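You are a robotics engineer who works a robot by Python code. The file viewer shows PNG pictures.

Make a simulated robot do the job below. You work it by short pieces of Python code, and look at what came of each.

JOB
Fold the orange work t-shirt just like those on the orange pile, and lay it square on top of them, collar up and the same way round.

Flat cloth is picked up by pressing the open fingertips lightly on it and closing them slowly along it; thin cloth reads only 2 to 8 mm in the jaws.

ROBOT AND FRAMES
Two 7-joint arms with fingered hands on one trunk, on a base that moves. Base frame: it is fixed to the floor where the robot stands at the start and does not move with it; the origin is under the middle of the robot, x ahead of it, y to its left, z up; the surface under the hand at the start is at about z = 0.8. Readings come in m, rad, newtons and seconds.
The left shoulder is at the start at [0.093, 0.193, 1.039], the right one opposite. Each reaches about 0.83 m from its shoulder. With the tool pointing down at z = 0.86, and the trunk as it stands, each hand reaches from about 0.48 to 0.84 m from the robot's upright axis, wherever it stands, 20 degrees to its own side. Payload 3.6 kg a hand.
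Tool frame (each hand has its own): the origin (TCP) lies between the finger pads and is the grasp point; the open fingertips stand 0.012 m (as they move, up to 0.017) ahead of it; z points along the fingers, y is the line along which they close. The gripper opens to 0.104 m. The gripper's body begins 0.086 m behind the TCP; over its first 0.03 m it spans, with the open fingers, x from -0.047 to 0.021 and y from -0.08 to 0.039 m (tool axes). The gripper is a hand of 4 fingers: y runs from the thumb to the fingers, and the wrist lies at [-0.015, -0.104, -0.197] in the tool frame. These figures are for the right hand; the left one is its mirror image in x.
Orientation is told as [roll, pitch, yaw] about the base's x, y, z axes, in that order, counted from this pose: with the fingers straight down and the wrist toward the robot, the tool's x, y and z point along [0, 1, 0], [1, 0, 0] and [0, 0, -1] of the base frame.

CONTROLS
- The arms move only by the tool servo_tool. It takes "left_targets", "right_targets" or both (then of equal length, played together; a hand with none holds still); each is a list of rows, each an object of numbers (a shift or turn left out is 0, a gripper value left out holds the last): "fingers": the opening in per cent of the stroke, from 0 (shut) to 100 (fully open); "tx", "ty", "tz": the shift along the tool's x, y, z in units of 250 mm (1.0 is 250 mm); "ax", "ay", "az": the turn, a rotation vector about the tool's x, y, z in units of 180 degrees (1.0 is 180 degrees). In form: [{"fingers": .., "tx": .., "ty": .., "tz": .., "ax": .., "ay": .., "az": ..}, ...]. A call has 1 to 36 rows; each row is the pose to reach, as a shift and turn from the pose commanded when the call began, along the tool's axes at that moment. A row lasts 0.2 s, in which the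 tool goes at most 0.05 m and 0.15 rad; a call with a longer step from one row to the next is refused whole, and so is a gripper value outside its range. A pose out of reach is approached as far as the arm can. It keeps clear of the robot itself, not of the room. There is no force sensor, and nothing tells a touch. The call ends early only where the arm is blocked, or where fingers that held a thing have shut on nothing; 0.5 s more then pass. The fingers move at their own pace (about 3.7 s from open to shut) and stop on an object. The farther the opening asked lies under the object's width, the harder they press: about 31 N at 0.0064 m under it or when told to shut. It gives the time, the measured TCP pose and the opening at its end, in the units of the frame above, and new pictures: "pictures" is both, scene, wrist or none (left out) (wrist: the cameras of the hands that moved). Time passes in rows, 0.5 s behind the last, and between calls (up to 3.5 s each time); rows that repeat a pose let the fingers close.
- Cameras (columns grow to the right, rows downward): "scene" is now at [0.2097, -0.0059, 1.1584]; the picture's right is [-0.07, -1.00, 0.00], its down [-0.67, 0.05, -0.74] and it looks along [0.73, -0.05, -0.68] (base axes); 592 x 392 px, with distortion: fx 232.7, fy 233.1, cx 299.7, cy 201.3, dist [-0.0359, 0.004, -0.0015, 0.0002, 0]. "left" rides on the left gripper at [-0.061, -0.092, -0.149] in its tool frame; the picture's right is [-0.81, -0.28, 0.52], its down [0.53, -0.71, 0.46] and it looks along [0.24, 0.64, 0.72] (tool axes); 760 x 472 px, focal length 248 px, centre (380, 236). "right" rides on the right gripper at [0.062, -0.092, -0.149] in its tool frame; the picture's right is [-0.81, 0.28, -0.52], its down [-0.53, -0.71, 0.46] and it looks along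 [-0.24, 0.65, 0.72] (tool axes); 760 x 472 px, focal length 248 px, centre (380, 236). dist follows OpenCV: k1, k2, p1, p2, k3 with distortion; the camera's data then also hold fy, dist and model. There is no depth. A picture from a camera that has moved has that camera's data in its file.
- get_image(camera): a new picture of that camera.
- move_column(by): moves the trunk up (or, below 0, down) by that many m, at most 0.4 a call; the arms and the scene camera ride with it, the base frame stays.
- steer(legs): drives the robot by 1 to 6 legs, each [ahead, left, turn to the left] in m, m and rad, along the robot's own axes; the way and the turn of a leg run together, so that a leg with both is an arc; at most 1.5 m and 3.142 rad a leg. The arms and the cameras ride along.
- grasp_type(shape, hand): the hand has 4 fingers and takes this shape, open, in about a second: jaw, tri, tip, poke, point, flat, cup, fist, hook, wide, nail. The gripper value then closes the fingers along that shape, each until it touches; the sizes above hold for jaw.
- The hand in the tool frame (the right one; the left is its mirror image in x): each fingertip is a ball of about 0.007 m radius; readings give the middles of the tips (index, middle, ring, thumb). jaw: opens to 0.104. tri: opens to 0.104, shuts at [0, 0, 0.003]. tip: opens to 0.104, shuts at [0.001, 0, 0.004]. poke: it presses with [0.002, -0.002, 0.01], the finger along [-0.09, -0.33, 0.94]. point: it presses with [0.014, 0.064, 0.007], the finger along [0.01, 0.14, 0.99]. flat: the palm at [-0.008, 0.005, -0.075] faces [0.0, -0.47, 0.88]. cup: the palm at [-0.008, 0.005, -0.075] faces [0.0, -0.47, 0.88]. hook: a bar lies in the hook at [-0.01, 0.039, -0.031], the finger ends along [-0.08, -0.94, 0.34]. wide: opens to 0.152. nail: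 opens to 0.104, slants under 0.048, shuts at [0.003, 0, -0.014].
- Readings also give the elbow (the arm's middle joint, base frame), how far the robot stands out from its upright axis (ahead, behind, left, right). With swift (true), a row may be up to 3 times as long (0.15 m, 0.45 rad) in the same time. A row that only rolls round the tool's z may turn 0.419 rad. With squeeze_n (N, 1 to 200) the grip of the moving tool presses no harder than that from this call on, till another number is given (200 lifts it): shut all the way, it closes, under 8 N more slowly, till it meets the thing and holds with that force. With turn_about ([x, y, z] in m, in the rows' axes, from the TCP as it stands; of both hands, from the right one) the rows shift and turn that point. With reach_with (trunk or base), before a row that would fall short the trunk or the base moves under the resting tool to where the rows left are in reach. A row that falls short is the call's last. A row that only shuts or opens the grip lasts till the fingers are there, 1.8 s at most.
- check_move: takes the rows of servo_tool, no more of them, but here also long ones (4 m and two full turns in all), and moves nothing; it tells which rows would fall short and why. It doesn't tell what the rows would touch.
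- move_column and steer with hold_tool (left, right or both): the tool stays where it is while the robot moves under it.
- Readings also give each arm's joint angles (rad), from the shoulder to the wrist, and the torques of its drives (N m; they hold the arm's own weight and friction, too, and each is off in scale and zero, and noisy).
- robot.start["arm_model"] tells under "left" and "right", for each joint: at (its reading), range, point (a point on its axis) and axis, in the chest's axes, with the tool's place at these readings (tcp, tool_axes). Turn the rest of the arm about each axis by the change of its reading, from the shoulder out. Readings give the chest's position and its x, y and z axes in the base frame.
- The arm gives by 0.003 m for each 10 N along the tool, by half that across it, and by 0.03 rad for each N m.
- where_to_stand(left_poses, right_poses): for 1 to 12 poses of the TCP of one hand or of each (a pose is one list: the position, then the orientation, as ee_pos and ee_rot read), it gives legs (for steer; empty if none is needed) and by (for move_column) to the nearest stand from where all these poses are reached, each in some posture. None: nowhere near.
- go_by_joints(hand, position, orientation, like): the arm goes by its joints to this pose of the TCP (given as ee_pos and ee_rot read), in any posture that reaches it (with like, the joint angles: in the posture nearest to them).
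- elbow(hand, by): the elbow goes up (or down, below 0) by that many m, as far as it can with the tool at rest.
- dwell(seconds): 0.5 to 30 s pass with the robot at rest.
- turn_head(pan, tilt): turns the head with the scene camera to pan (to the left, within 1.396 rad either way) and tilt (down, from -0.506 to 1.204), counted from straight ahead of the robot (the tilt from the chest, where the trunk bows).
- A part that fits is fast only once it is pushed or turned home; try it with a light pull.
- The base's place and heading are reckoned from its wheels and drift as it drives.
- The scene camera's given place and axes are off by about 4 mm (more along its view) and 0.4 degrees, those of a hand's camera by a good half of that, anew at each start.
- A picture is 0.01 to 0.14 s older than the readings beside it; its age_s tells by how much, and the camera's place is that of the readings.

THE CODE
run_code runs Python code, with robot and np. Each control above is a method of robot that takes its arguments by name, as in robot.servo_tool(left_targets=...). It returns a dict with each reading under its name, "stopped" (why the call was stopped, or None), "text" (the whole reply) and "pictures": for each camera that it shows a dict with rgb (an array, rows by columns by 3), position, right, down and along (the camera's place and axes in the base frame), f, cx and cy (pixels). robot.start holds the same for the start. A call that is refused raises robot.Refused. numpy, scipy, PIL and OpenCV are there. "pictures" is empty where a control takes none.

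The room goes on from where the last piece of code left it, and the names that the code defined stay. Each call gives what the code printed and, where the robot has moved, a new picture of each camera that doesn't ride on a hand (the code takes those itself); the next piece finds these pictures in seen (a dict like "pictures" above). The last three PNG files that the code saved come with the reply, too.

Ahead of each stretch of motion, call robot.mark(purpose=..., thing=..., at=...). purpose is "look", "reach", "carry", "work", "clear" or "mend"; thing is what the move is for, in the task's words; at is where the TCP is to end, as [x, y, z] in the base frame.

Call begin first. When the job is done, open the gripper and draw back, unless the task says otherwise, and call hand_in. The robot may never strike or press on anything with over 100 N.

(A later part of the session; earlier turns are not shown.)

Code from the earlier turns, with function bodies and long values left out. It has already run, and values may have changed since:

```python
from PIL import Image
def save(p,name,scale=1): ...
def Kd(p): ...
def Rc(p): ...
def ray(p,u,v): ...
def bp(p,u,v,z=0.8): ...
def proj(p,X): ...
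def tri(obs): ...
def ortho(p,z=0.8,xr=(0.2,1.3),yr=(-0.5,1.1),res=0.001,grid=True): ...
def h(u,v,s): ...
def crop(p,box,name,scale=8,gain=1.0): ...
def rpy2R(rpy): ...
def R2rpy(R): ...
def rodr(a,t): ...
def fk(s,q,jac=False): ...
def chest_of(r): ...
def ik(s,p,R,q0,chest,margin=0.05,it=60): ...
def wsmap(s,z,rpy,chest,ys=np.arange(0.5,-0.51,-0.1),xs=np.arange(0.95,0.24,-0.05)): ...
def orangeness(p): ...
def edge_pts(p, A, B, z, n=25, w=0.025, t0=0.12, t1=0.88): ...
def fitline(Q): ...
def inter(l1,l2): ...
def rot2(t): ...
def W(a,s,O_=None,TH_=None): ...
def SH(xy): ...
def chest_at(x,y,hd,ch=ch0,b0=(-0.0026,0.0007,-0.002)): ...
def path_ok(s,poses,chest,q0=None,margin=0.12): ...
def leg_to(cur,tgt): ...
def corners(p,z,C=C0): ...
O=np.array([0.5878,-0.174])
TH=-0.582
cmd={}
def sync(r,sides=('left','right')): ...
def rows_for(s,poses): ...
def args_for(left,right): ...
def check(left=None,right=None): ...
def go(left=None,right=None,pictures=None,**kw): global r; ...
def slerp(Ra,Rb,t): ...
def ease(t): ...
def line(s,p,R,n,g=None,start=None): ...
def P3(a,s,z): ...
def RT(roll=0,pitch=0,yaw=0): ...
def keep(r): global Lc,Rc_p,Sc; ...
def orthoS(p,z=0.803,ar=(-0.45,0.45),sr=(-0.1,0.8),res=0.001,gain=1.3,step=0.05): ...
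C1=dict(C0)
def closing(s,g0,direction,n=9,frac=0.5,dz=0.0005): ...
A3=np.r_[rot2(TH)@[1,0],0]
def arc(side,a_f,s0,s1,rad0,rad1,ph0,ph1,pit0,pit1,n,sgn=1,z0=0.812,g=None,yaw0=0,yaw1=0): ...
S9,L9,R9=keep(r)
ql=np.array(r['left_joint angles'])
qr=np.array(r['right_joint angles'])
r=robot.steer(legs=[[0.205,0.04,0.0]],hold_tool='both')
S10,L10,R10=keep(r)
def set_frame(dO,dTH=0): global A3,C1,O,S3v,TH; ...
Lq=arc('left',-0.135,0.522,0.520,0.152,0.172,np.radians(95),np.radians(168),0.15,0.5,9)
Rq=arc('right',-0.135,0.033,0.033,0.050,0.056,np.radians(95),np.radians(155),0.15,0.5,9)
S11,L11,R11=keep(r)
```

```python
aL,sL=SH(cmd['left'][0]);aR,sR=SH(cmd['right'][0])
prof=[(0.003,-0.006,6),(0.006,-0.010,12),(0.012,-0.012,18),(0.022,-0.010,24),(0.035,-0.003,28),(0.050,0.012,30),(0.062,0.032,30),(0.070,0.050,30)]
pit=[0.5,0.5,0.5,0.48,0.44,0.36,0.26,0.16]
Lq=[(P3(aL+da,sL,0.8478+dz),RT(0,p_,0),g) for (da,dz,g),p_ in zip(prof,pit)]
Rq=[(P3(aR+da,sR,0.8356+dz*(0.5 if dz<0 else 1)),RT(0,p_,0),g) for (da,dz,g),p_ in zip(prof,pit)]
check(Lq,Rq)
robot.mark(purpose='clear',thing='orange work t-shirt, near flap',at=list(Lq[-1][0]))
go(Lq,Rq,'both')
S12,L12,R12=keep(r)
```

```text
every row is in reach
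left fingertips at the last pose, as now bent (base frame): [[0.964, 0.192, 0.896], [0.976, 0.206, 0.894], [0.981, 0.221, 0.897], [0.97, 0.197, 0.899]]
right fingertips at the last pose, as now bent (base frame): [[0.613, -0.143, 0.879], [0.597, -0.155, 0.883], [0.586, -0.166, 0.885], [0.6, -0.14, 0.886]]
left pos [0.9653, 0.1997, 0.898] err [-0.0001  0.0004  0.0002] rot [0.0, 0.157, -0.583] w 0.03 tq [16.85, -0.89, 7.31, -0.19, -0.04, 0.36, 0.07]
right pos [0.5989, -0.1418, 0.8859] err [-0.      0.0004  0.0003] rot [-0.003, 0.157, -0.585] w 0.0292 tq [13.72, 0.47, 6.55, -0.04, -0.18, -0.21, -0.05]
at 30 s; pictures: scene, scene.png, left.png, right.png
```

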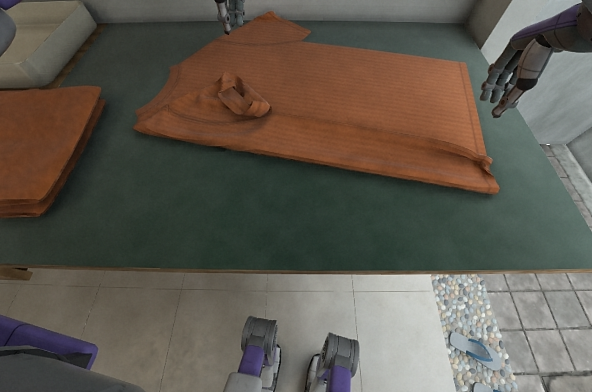

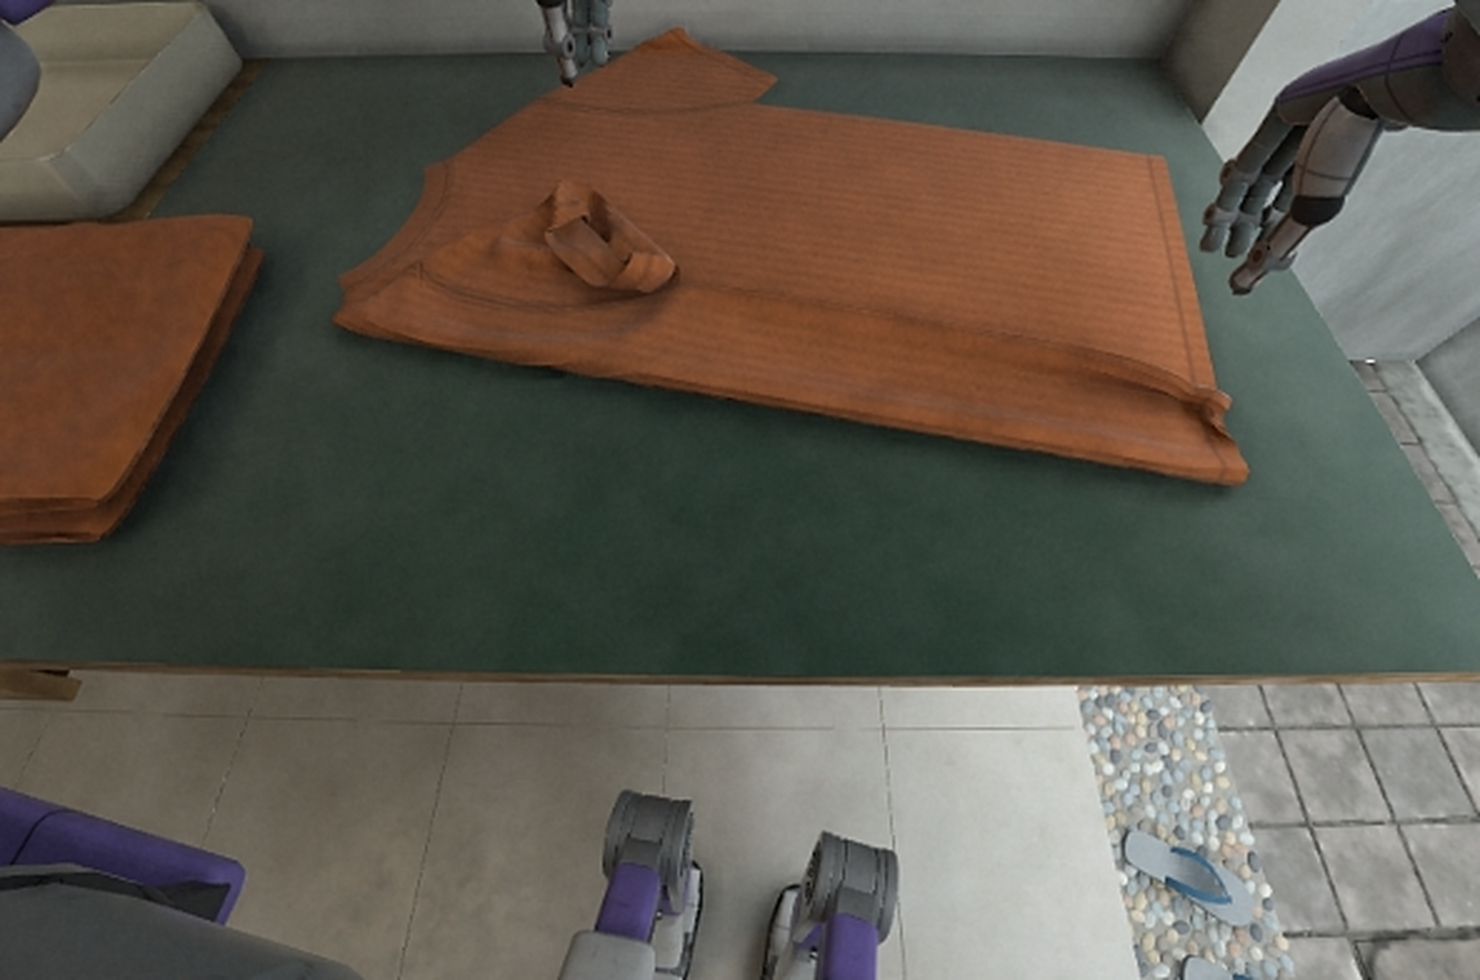

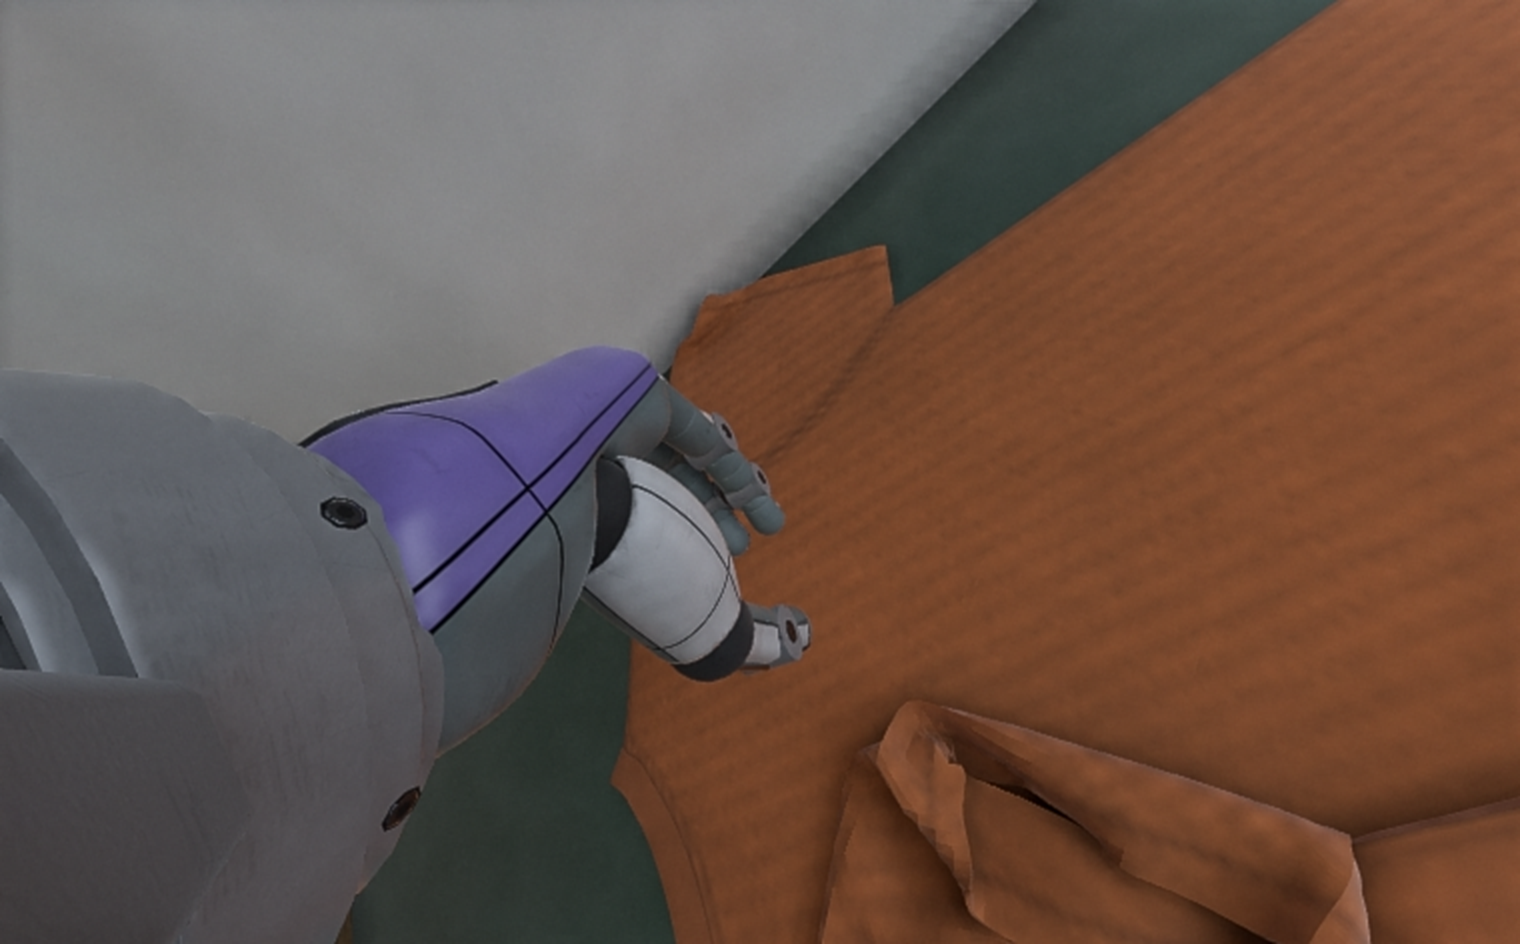

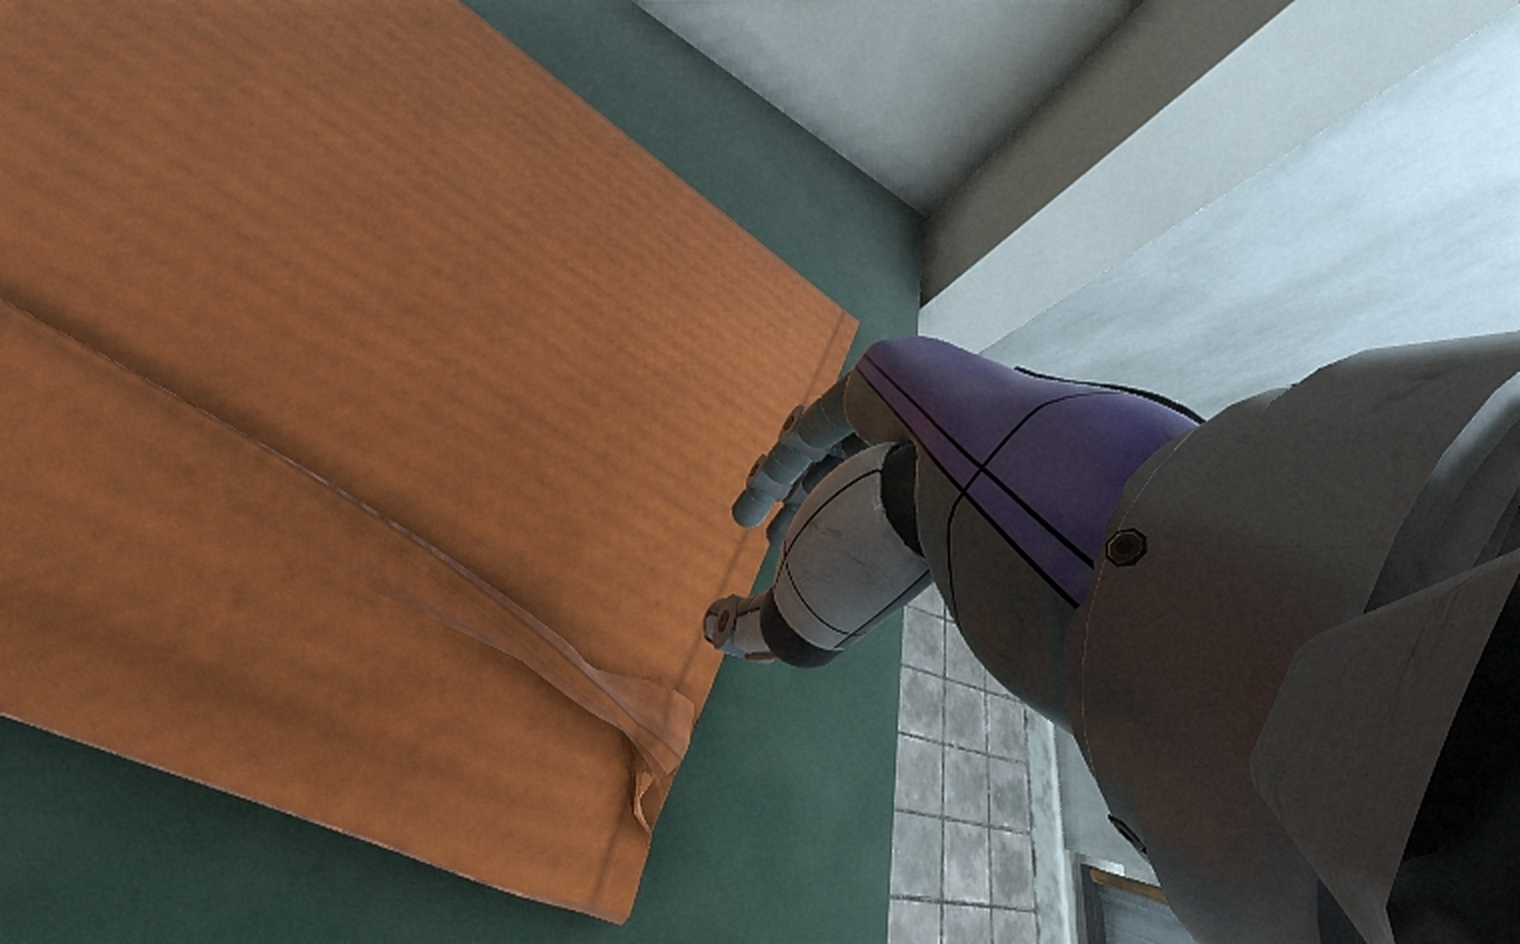

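```python
crop(S12,(180,55,300,135),'c1.png',11,1.5)
crop(R12,(230,290,400,472),'c2.png',6,1.4)
# triangulate cuff points between S11 and L11
for nm,a,b in [('armpit',(678,272),(1165,582)),('cuff low corner',(630,258),(1127,686)),('cuff bottom',(650,295),(1162,722)),('front edge mid',(546,240),(862,712)),('shoulder',(420,267),(700,875))]:
    X,res=tri([(S11,*h(*a,2.5)),(L11,*h(*b,2))]);print(nm,SH(X),X[2],res)
for nm,a,b in [('hem corner',(1212,420),(640,770)),('pleat top',(1228,398),(690,700)),('fold corner',(1247,480),(626,922))]:
    X,res=tri([(S12,*h(*a,2.5)),(R12,*h(*b,2))]);print(nm,SH(X),X[2],res)
Image.fromarray(np.hstack([orthoS(L12,z=0.82,ar=(-0.15,0.15),sr=(0.35,0.7),res=0.0005),orthoS(R12,z=0.81,ar=(-0.2,0.1),sr=(-0.05,0.3),res=0.0005)])).save('o_s.png')
```

```text
armpit [-0.0359  0.4114] 0.8250110654339889 [0.0001 0.0001]
cuff low corner [-0.0508  0.4415] 0.8450109681403293 [0. 0.]
cuff bottom [-0.0688  0.4309] 0.8275313878103111 [0.0069 0.0069]
front edge mid [-0.0289  0.5204] 0.8325028726216703 [0.0004 0.0004]
shoulder [-0.0616  0.622 ] 0.8190420664570477 [0.0019 0.0019]
hem corner [-0.0874  0.0174] 0.8115762286662053 [0.0009 0.0009]
pleat top [-0.0564  0.0017] 0.8046786628991592 [0.0061 0.0061]
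fold corner [-0.1331 -0.0006] 0.8106528098751093 [0.001 0.001]
Traceback (most recent call last):
  File "code22", line 9, in <module>
    Image.fromarray(np.hstack([orthoS(L12,z=0.82,ar=(-0.15,0.15),sr=(0.35,0.7),res=0.0005),orthoS(R12,z=0.81,ar=(-0.2,0.1),sr=(-0.05,0.3),res=0.0005)])).save('o_s.png')
                    ~~~~~~~~~^^^^^^^^^^^^^^^^^^^^^^^^^^^^^^^^^^^^^^^^^^^^^^^^^^^^^^^^^^^^^^^^^^^^^^^^^^^^^^^^^^^^^^^^^^^^^^^^^^^^^^^^^^^^^^^^^^^^^^^^^^
ValueError: all the input array dimensions except for the concatenation axis must match exactly, but along dimension 0, the array at index 0 has size 600 and the array at index 1 has size 601
at 30 s; pictures: c1.png, c2.png
```

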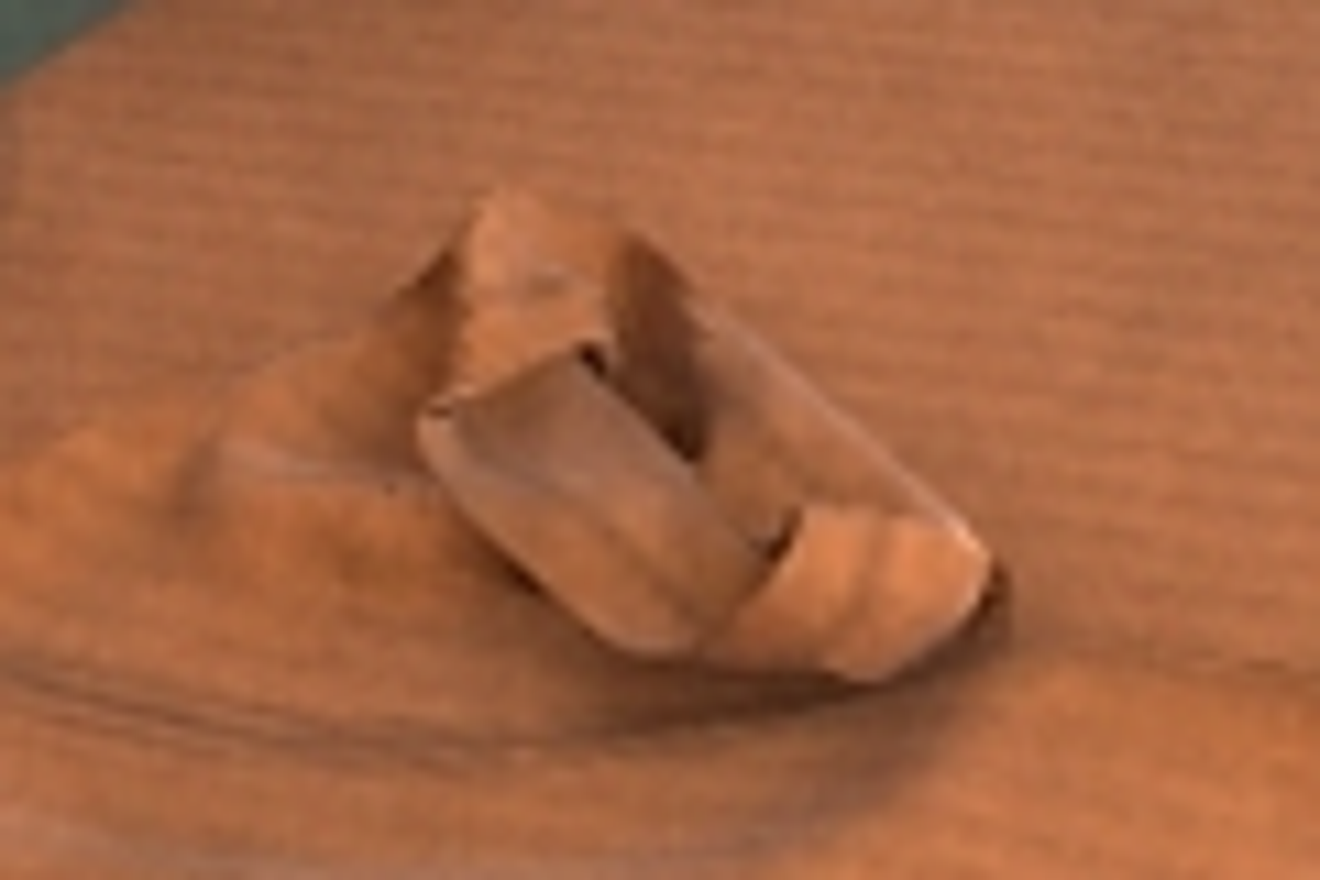

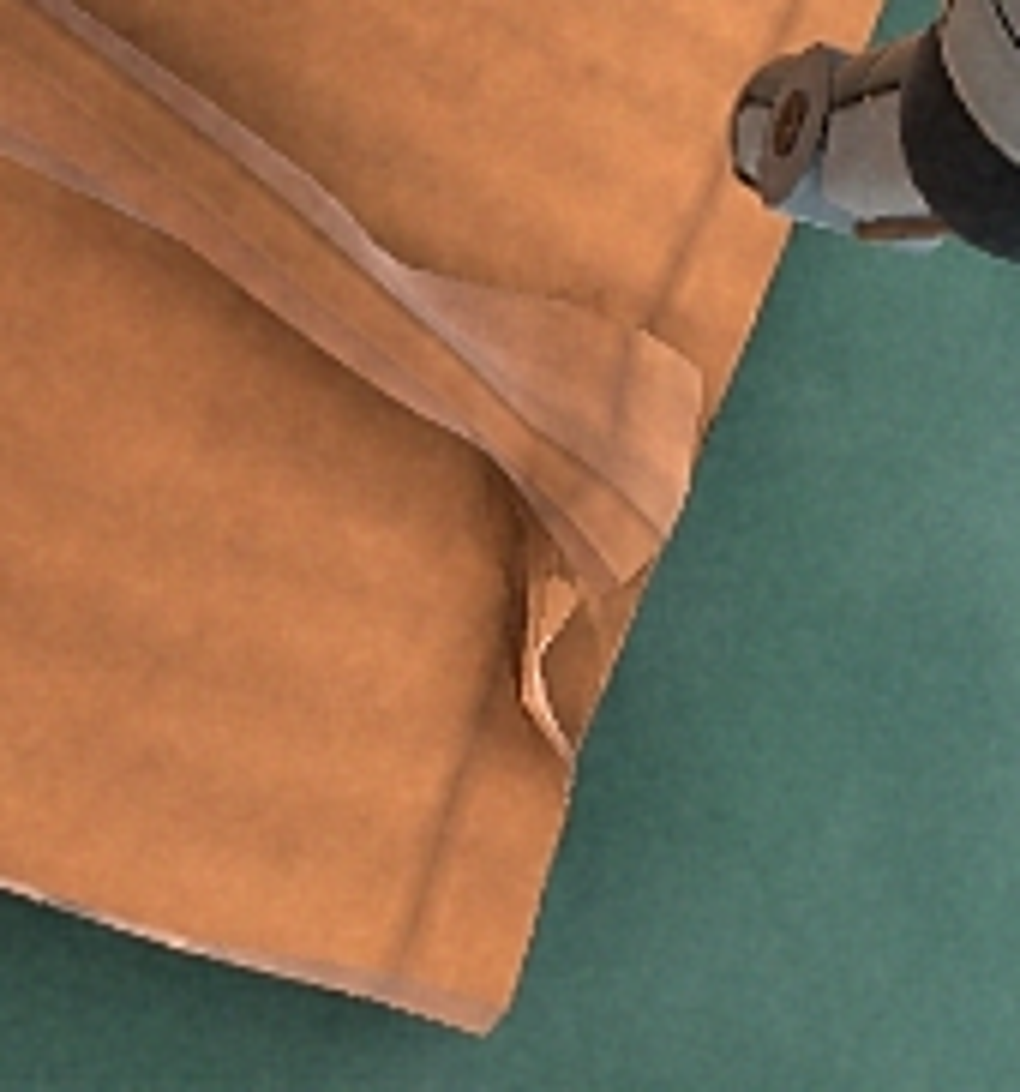

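```python
def hs(ims):
    H=min(i.shape[0] for i in ims);return np.hstack([i[:H] for i in ims])
def spread_pose(T,yaw,g,dh,pmax=0.3):
    w=g*0.00104;sep=w+0.014
    pit=-min(pmax,np.arcsin(min(0.9,(dh+0.0013)/sep)))
    R=RT(0,pit,yaw)
    return (np.array(T)-R@np.array([0,-sep/2,0.003]),R,g)
TL=P3(-0.062,0.535,0.8085);yl=-0.585
TR=P3(-0.123,0.040,0.8085);yr=-0.1
def approach(s,pose,n,up=0.03):
    p,R,g=pose
    q=line(s,p+[0,0,up],R,n,g)
    q+=[(p+[0,0,dz],R,g) for dz in(up*0.5,up*0.18,0.0)]
    return q
La=approach('left',spread_pose(TL,yl,8,0.005,0.25),7,0.04);Ra=approach('right',spread_pose(TR,yr,8,0.004,0.12),7,0.035)
gs=np.linspace(8,100,19)[1:]
Ls=[spread_pose(TL,yl,g,0.005,0.25) for g in gs];Rs=[spread_pose(TR,yr,g,0.004,0.12) for g in gs]
check(La+Ls,Ra+Rs)
```

```text
every row is in reach
left fingertips at the last pose, as now bent (base frame): [[0.862, 0.226, 0.812], [0.878, 0.232, 0.812], [0.893, 0.238, 0.816], [0.85, 0.27, 0.811]]
right fingertips at the last pose, as now bent (base frame): [[0.579, -0.124, 0.811], [0.569, -0.137, 0.811], [0.558, -0.149, 0.815], [0.54, -0.099, 0.81]]
at 30 s; pictures: scene
```

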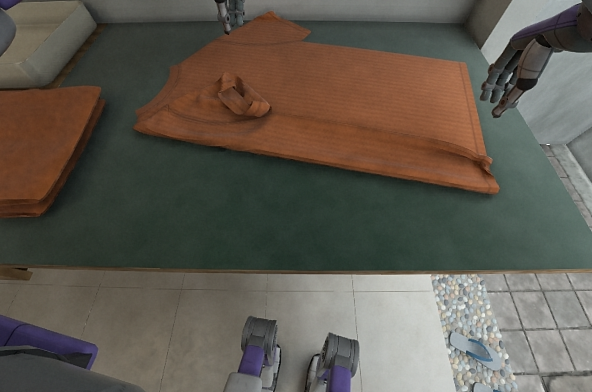

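```python
robot.mark(purpose='mend',thing='orange work t-shirt, rolled cuff and hem corner',at=list(La[-1][0]))
go(La,Ra,'both')
print(r['left_fingertips'],r['right_fingertips'])
S13,L13,R13=keep(r)
crop(L13,(300,130,600,400),'left.png',4,1.3);crop(R13,(200,150,460,400),'right.png',4,1.3)
```

```text
left pos [0.8395, 0.2943, 0.8164] err [-0.0003  0.0007  0.0022] rot [0.004, -0.253, -1.169] w 0.0078 tq [6.63, 3.18, 6.2, 0.71, 0.15, 0.28, 0.03]
right pos [0.5203, -0.0829, 0.8159] err [-0.      0.0003  0.0031] rot [-0.003, -0.12, -0.688] w 0.0089 tq [6.92, 1.94, 3.47, 0.48, 0.02, 0.06, -0.17]
[[-0.0064, 0.0113, 0.0043], [0.0111, 0.0108, 0.0043], [0.0266, 0.0117, 0.0], [-0.0002, -0.0115, 0.0026]] [[0.006, 0.0111, 0.0039], [-0.011, 0.0118, 0.0033], [-0.0277, 0.012, -0.0001], [0.0002, -0.0107, 0.0023]]
at 32 s; pictures: scene, scene.png, left.png, right.png
```

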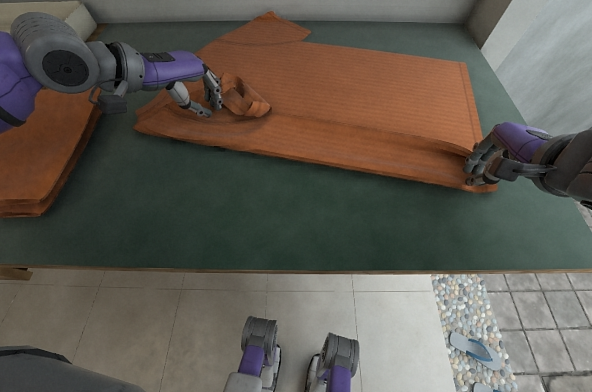

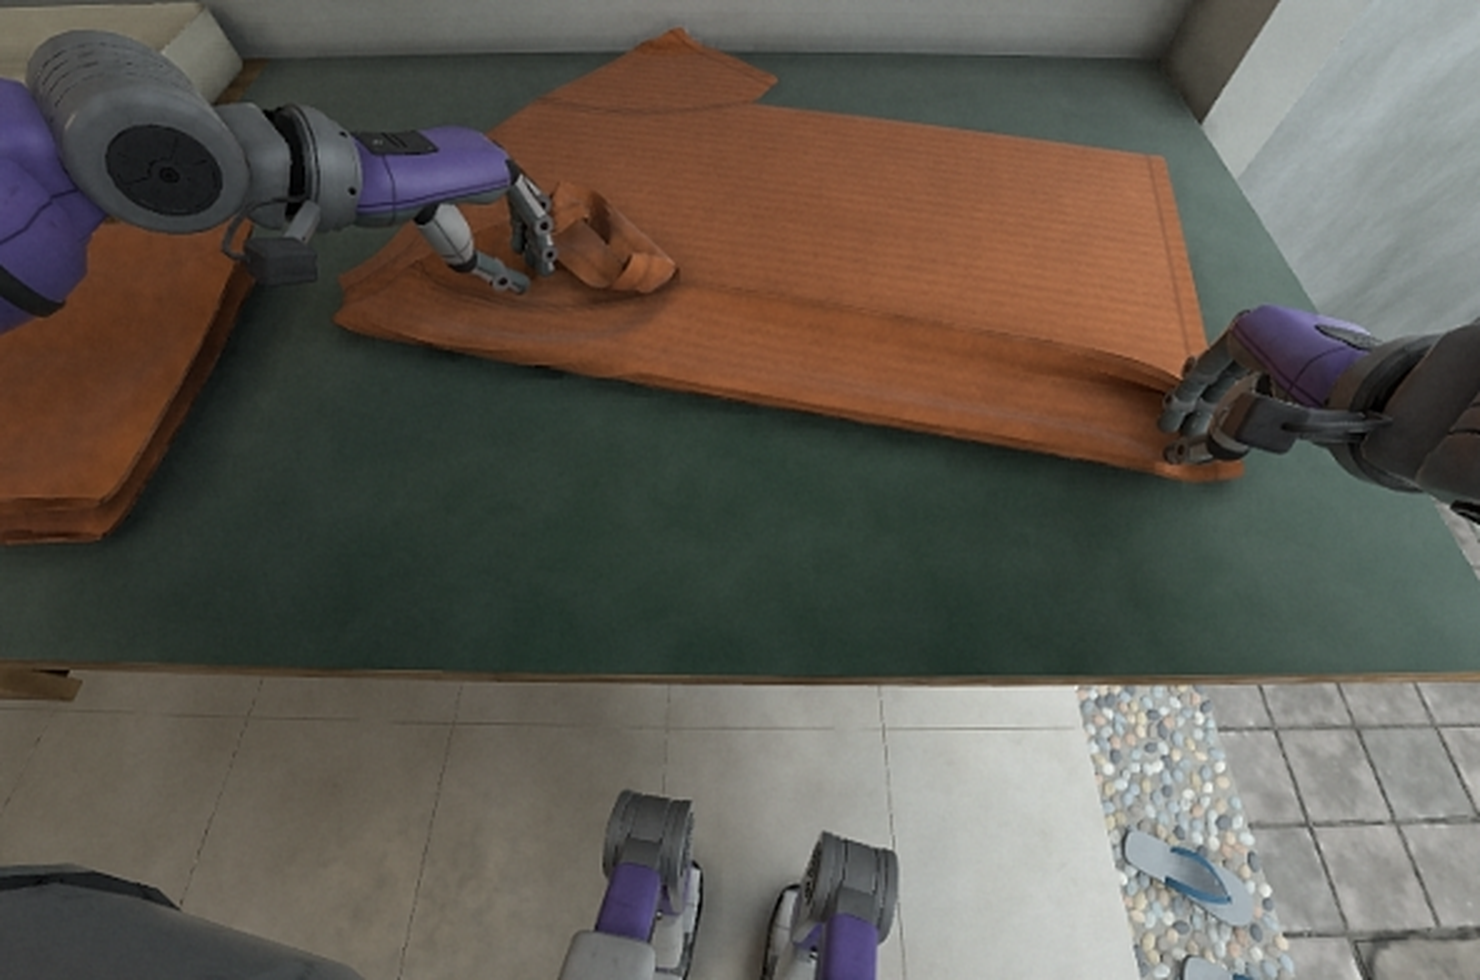

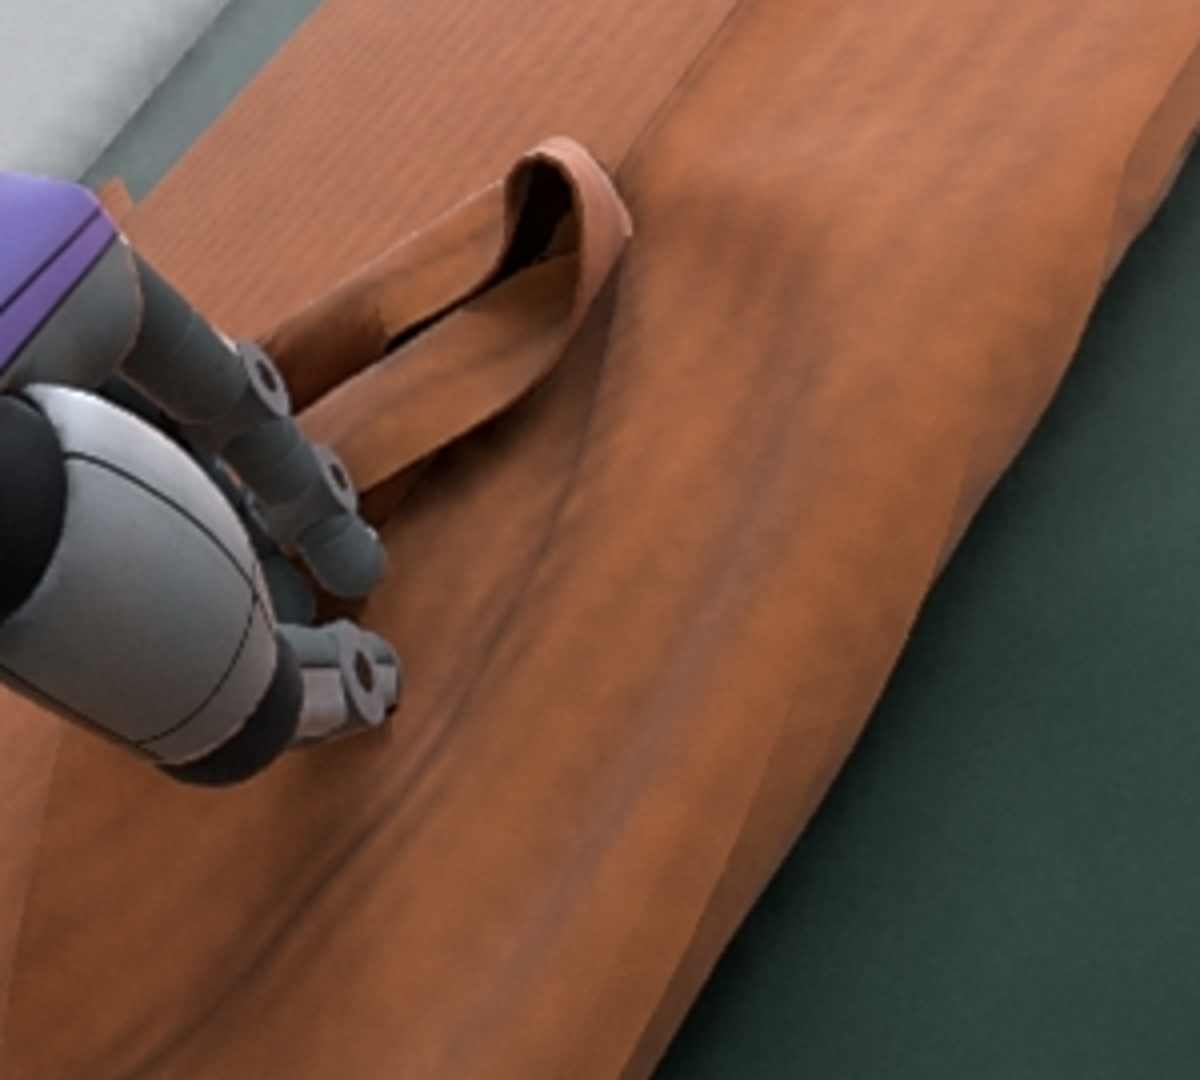

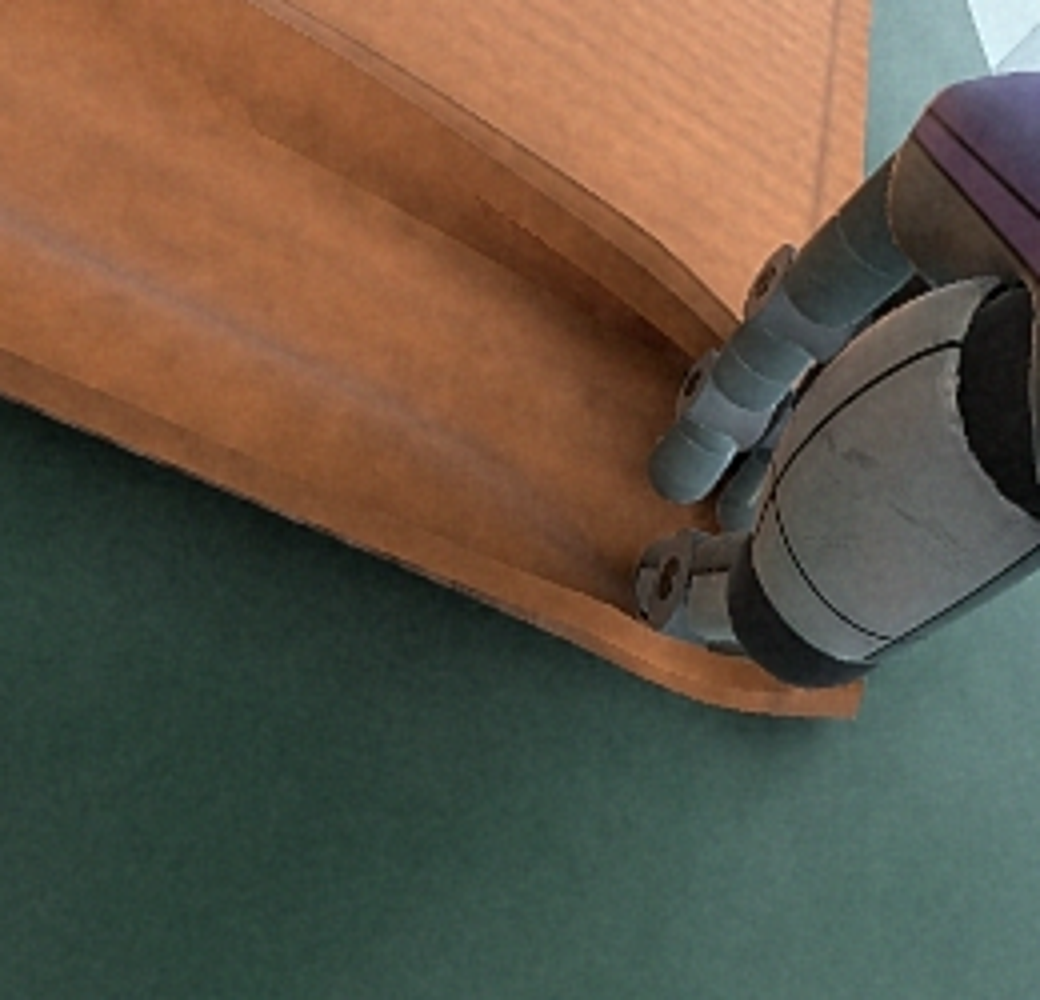

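```python
robot.mark(purpose='mend',thing='orange work t-shirt, smooth cuff and hem corner',at=list(Ls[-1][0]))
go(Ls,Rs,'both')
print(r['left_fingertips'],r['right_fingertips'])
S14,L14,R14=keep(r)
crop(L14,(300,130,600,400),'left.png',4,1.3);crop(R14,(200,150,460,400),'right.png',4,1.3)
```

```text
left pos [0.8589, 0.2488, 0.8149] err [ 0.0001 -0.      0.0003] rot [0.002, -0.054, -1.171] w 0.1017 tq [10.95, 1.13, 8.15, 0.28, 0.03, 0.7, 0.06]
right pos [0.5578, -0.1133, 0.8143] err [0.0002 0.0003 0.0002] rot [-0.002, -0.042, -0.684] w 0.0966 tq [10.45, 1.82, 5.66, 0.66, -0.57, -0.17, -0.01]
[[-0.0057, 0.0589, 0.0027], [0.0106, 0.0587, 0.0036], [0.0294, 0.0605, 0.0005], [0.0006, -0.0641, 0.0]] [[0.0061, 0.0587, 0.0027], [-0.0108, 0.059, 0.0046], [-0.0286, 0.0591, -0.0004], [0.0001, -0.0608, 0.001]]
at 36 s; pictures: scene, scene.png, left.png, right.png
```

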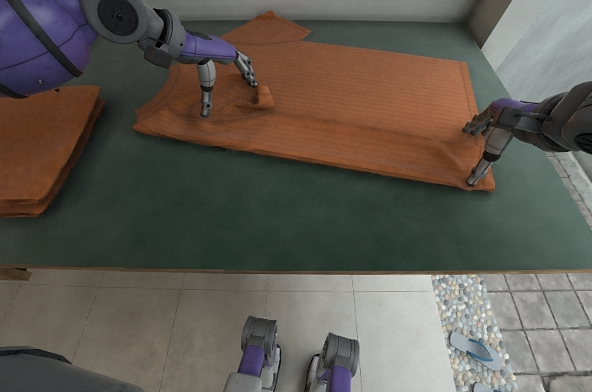

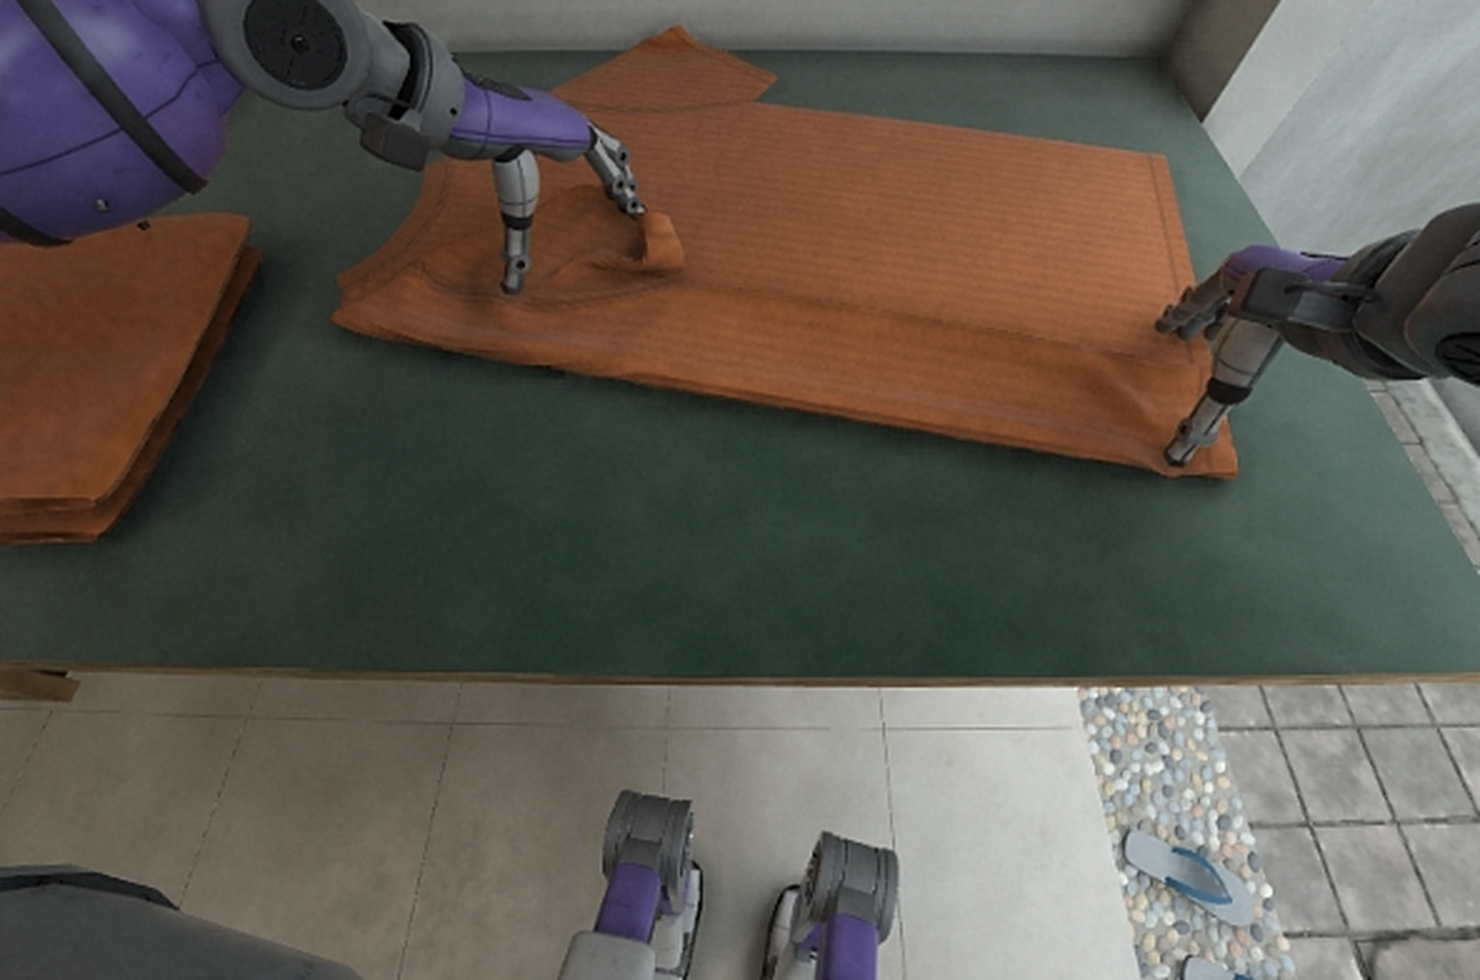

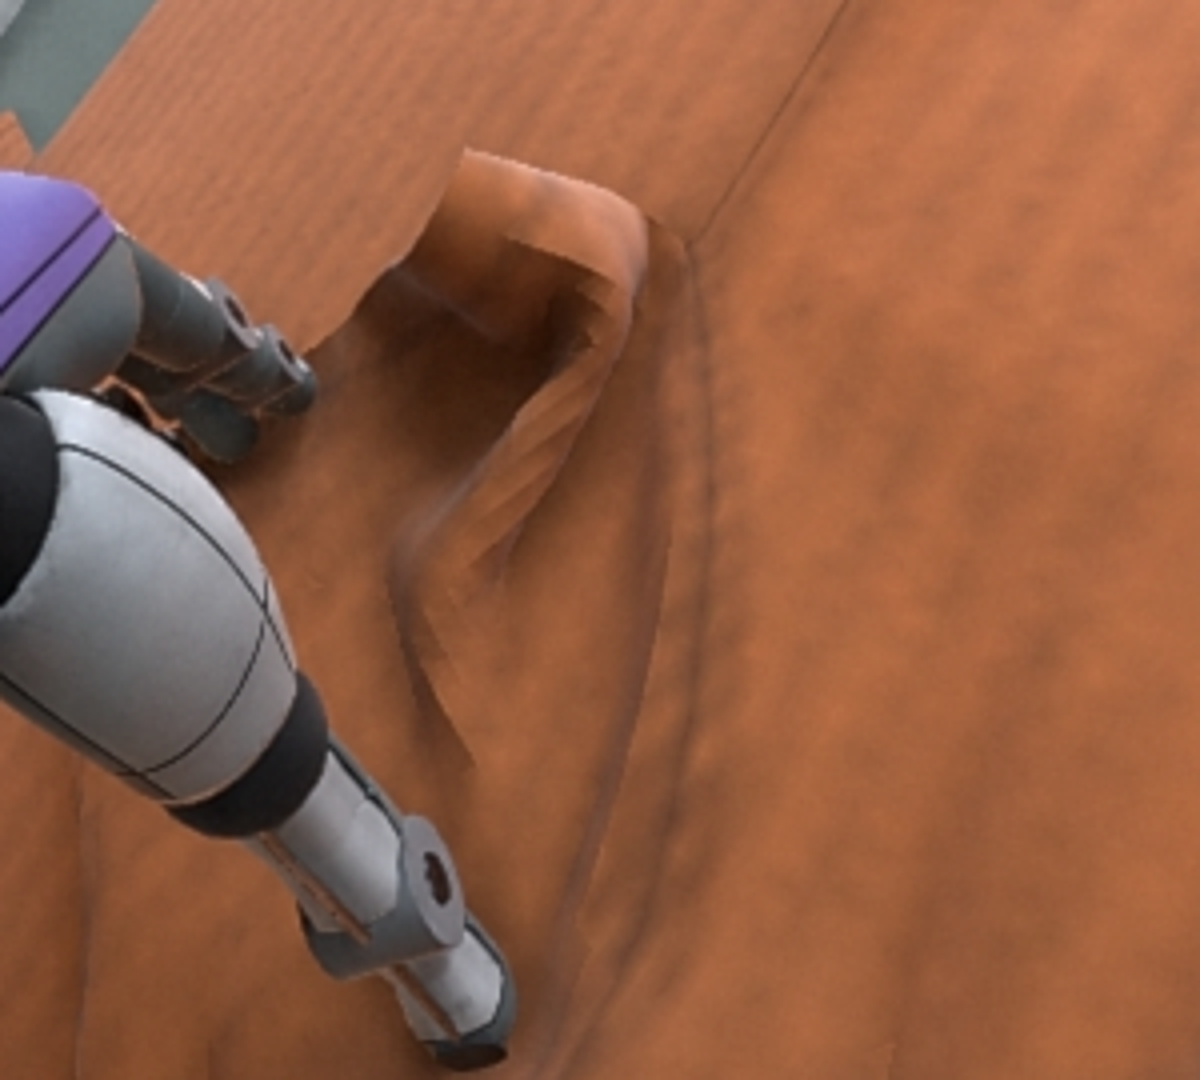

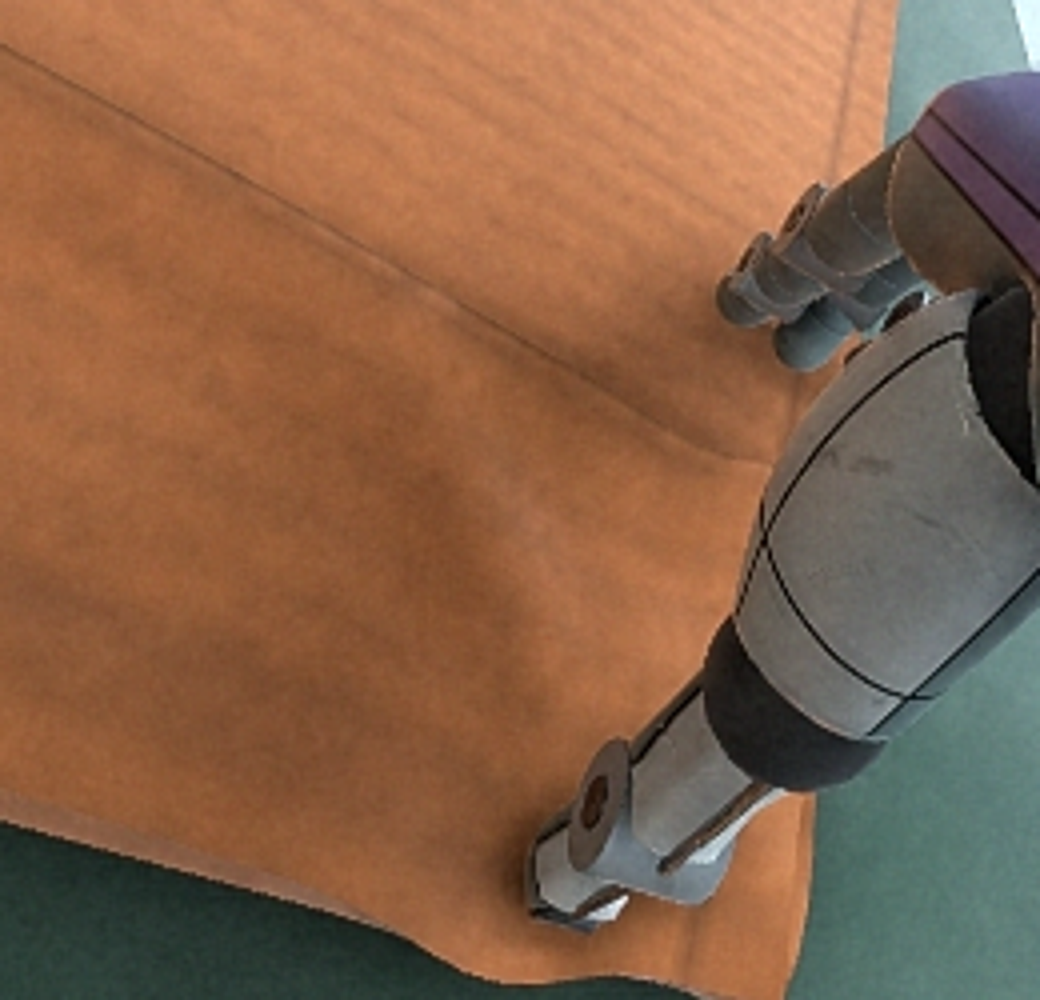

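```python
crop(S14,(190,55,300,130),'c1.png',12,1.5)
def cl(u,v,box,s): return (box[0]+(u+0.5)/s-0.5,box[1]+(v+0.5)/s-0.5)
bx=(300,130)
for nm,a,b in [('cuff corner',(662,213),(467,149)),('armpit',(684,276),(692,246)),('ridge end',(590,252),(400,545)),('bend',(682,255),(642,215))]:
    X,res=tri([(S14,*h(*a,2.5)),(L14,*cl(*b,bx,4))]);print(nm,SH(X),X[2],res)
Image.fromarray(hs([orthoS(L14,z=0.815,ar=(-0.15,0.15),sr=(0.33,0.7),res=0.0005),orthoS(S14,z=0.815,ar=(-0.15,0.15),sr=(0.33,0.7),res=0.0005)])).save('o_s.png')
```

```text
cuff corner [-0.0145  0.4263] 0.8540875771399868 [0.002 0.002]
armpit [-0.034   0.4096] 0.8134702955174232 [0.0039 0.0039]
ridge end [-0.0238  0.4872] 0.8208710437887246 [0.0005 0.0005]
bend [-0.0279  0.412 ] 0.8259210977424001 [0.0054 0.0054]
at 36 s; pictures: c1.png, o_s.png
```

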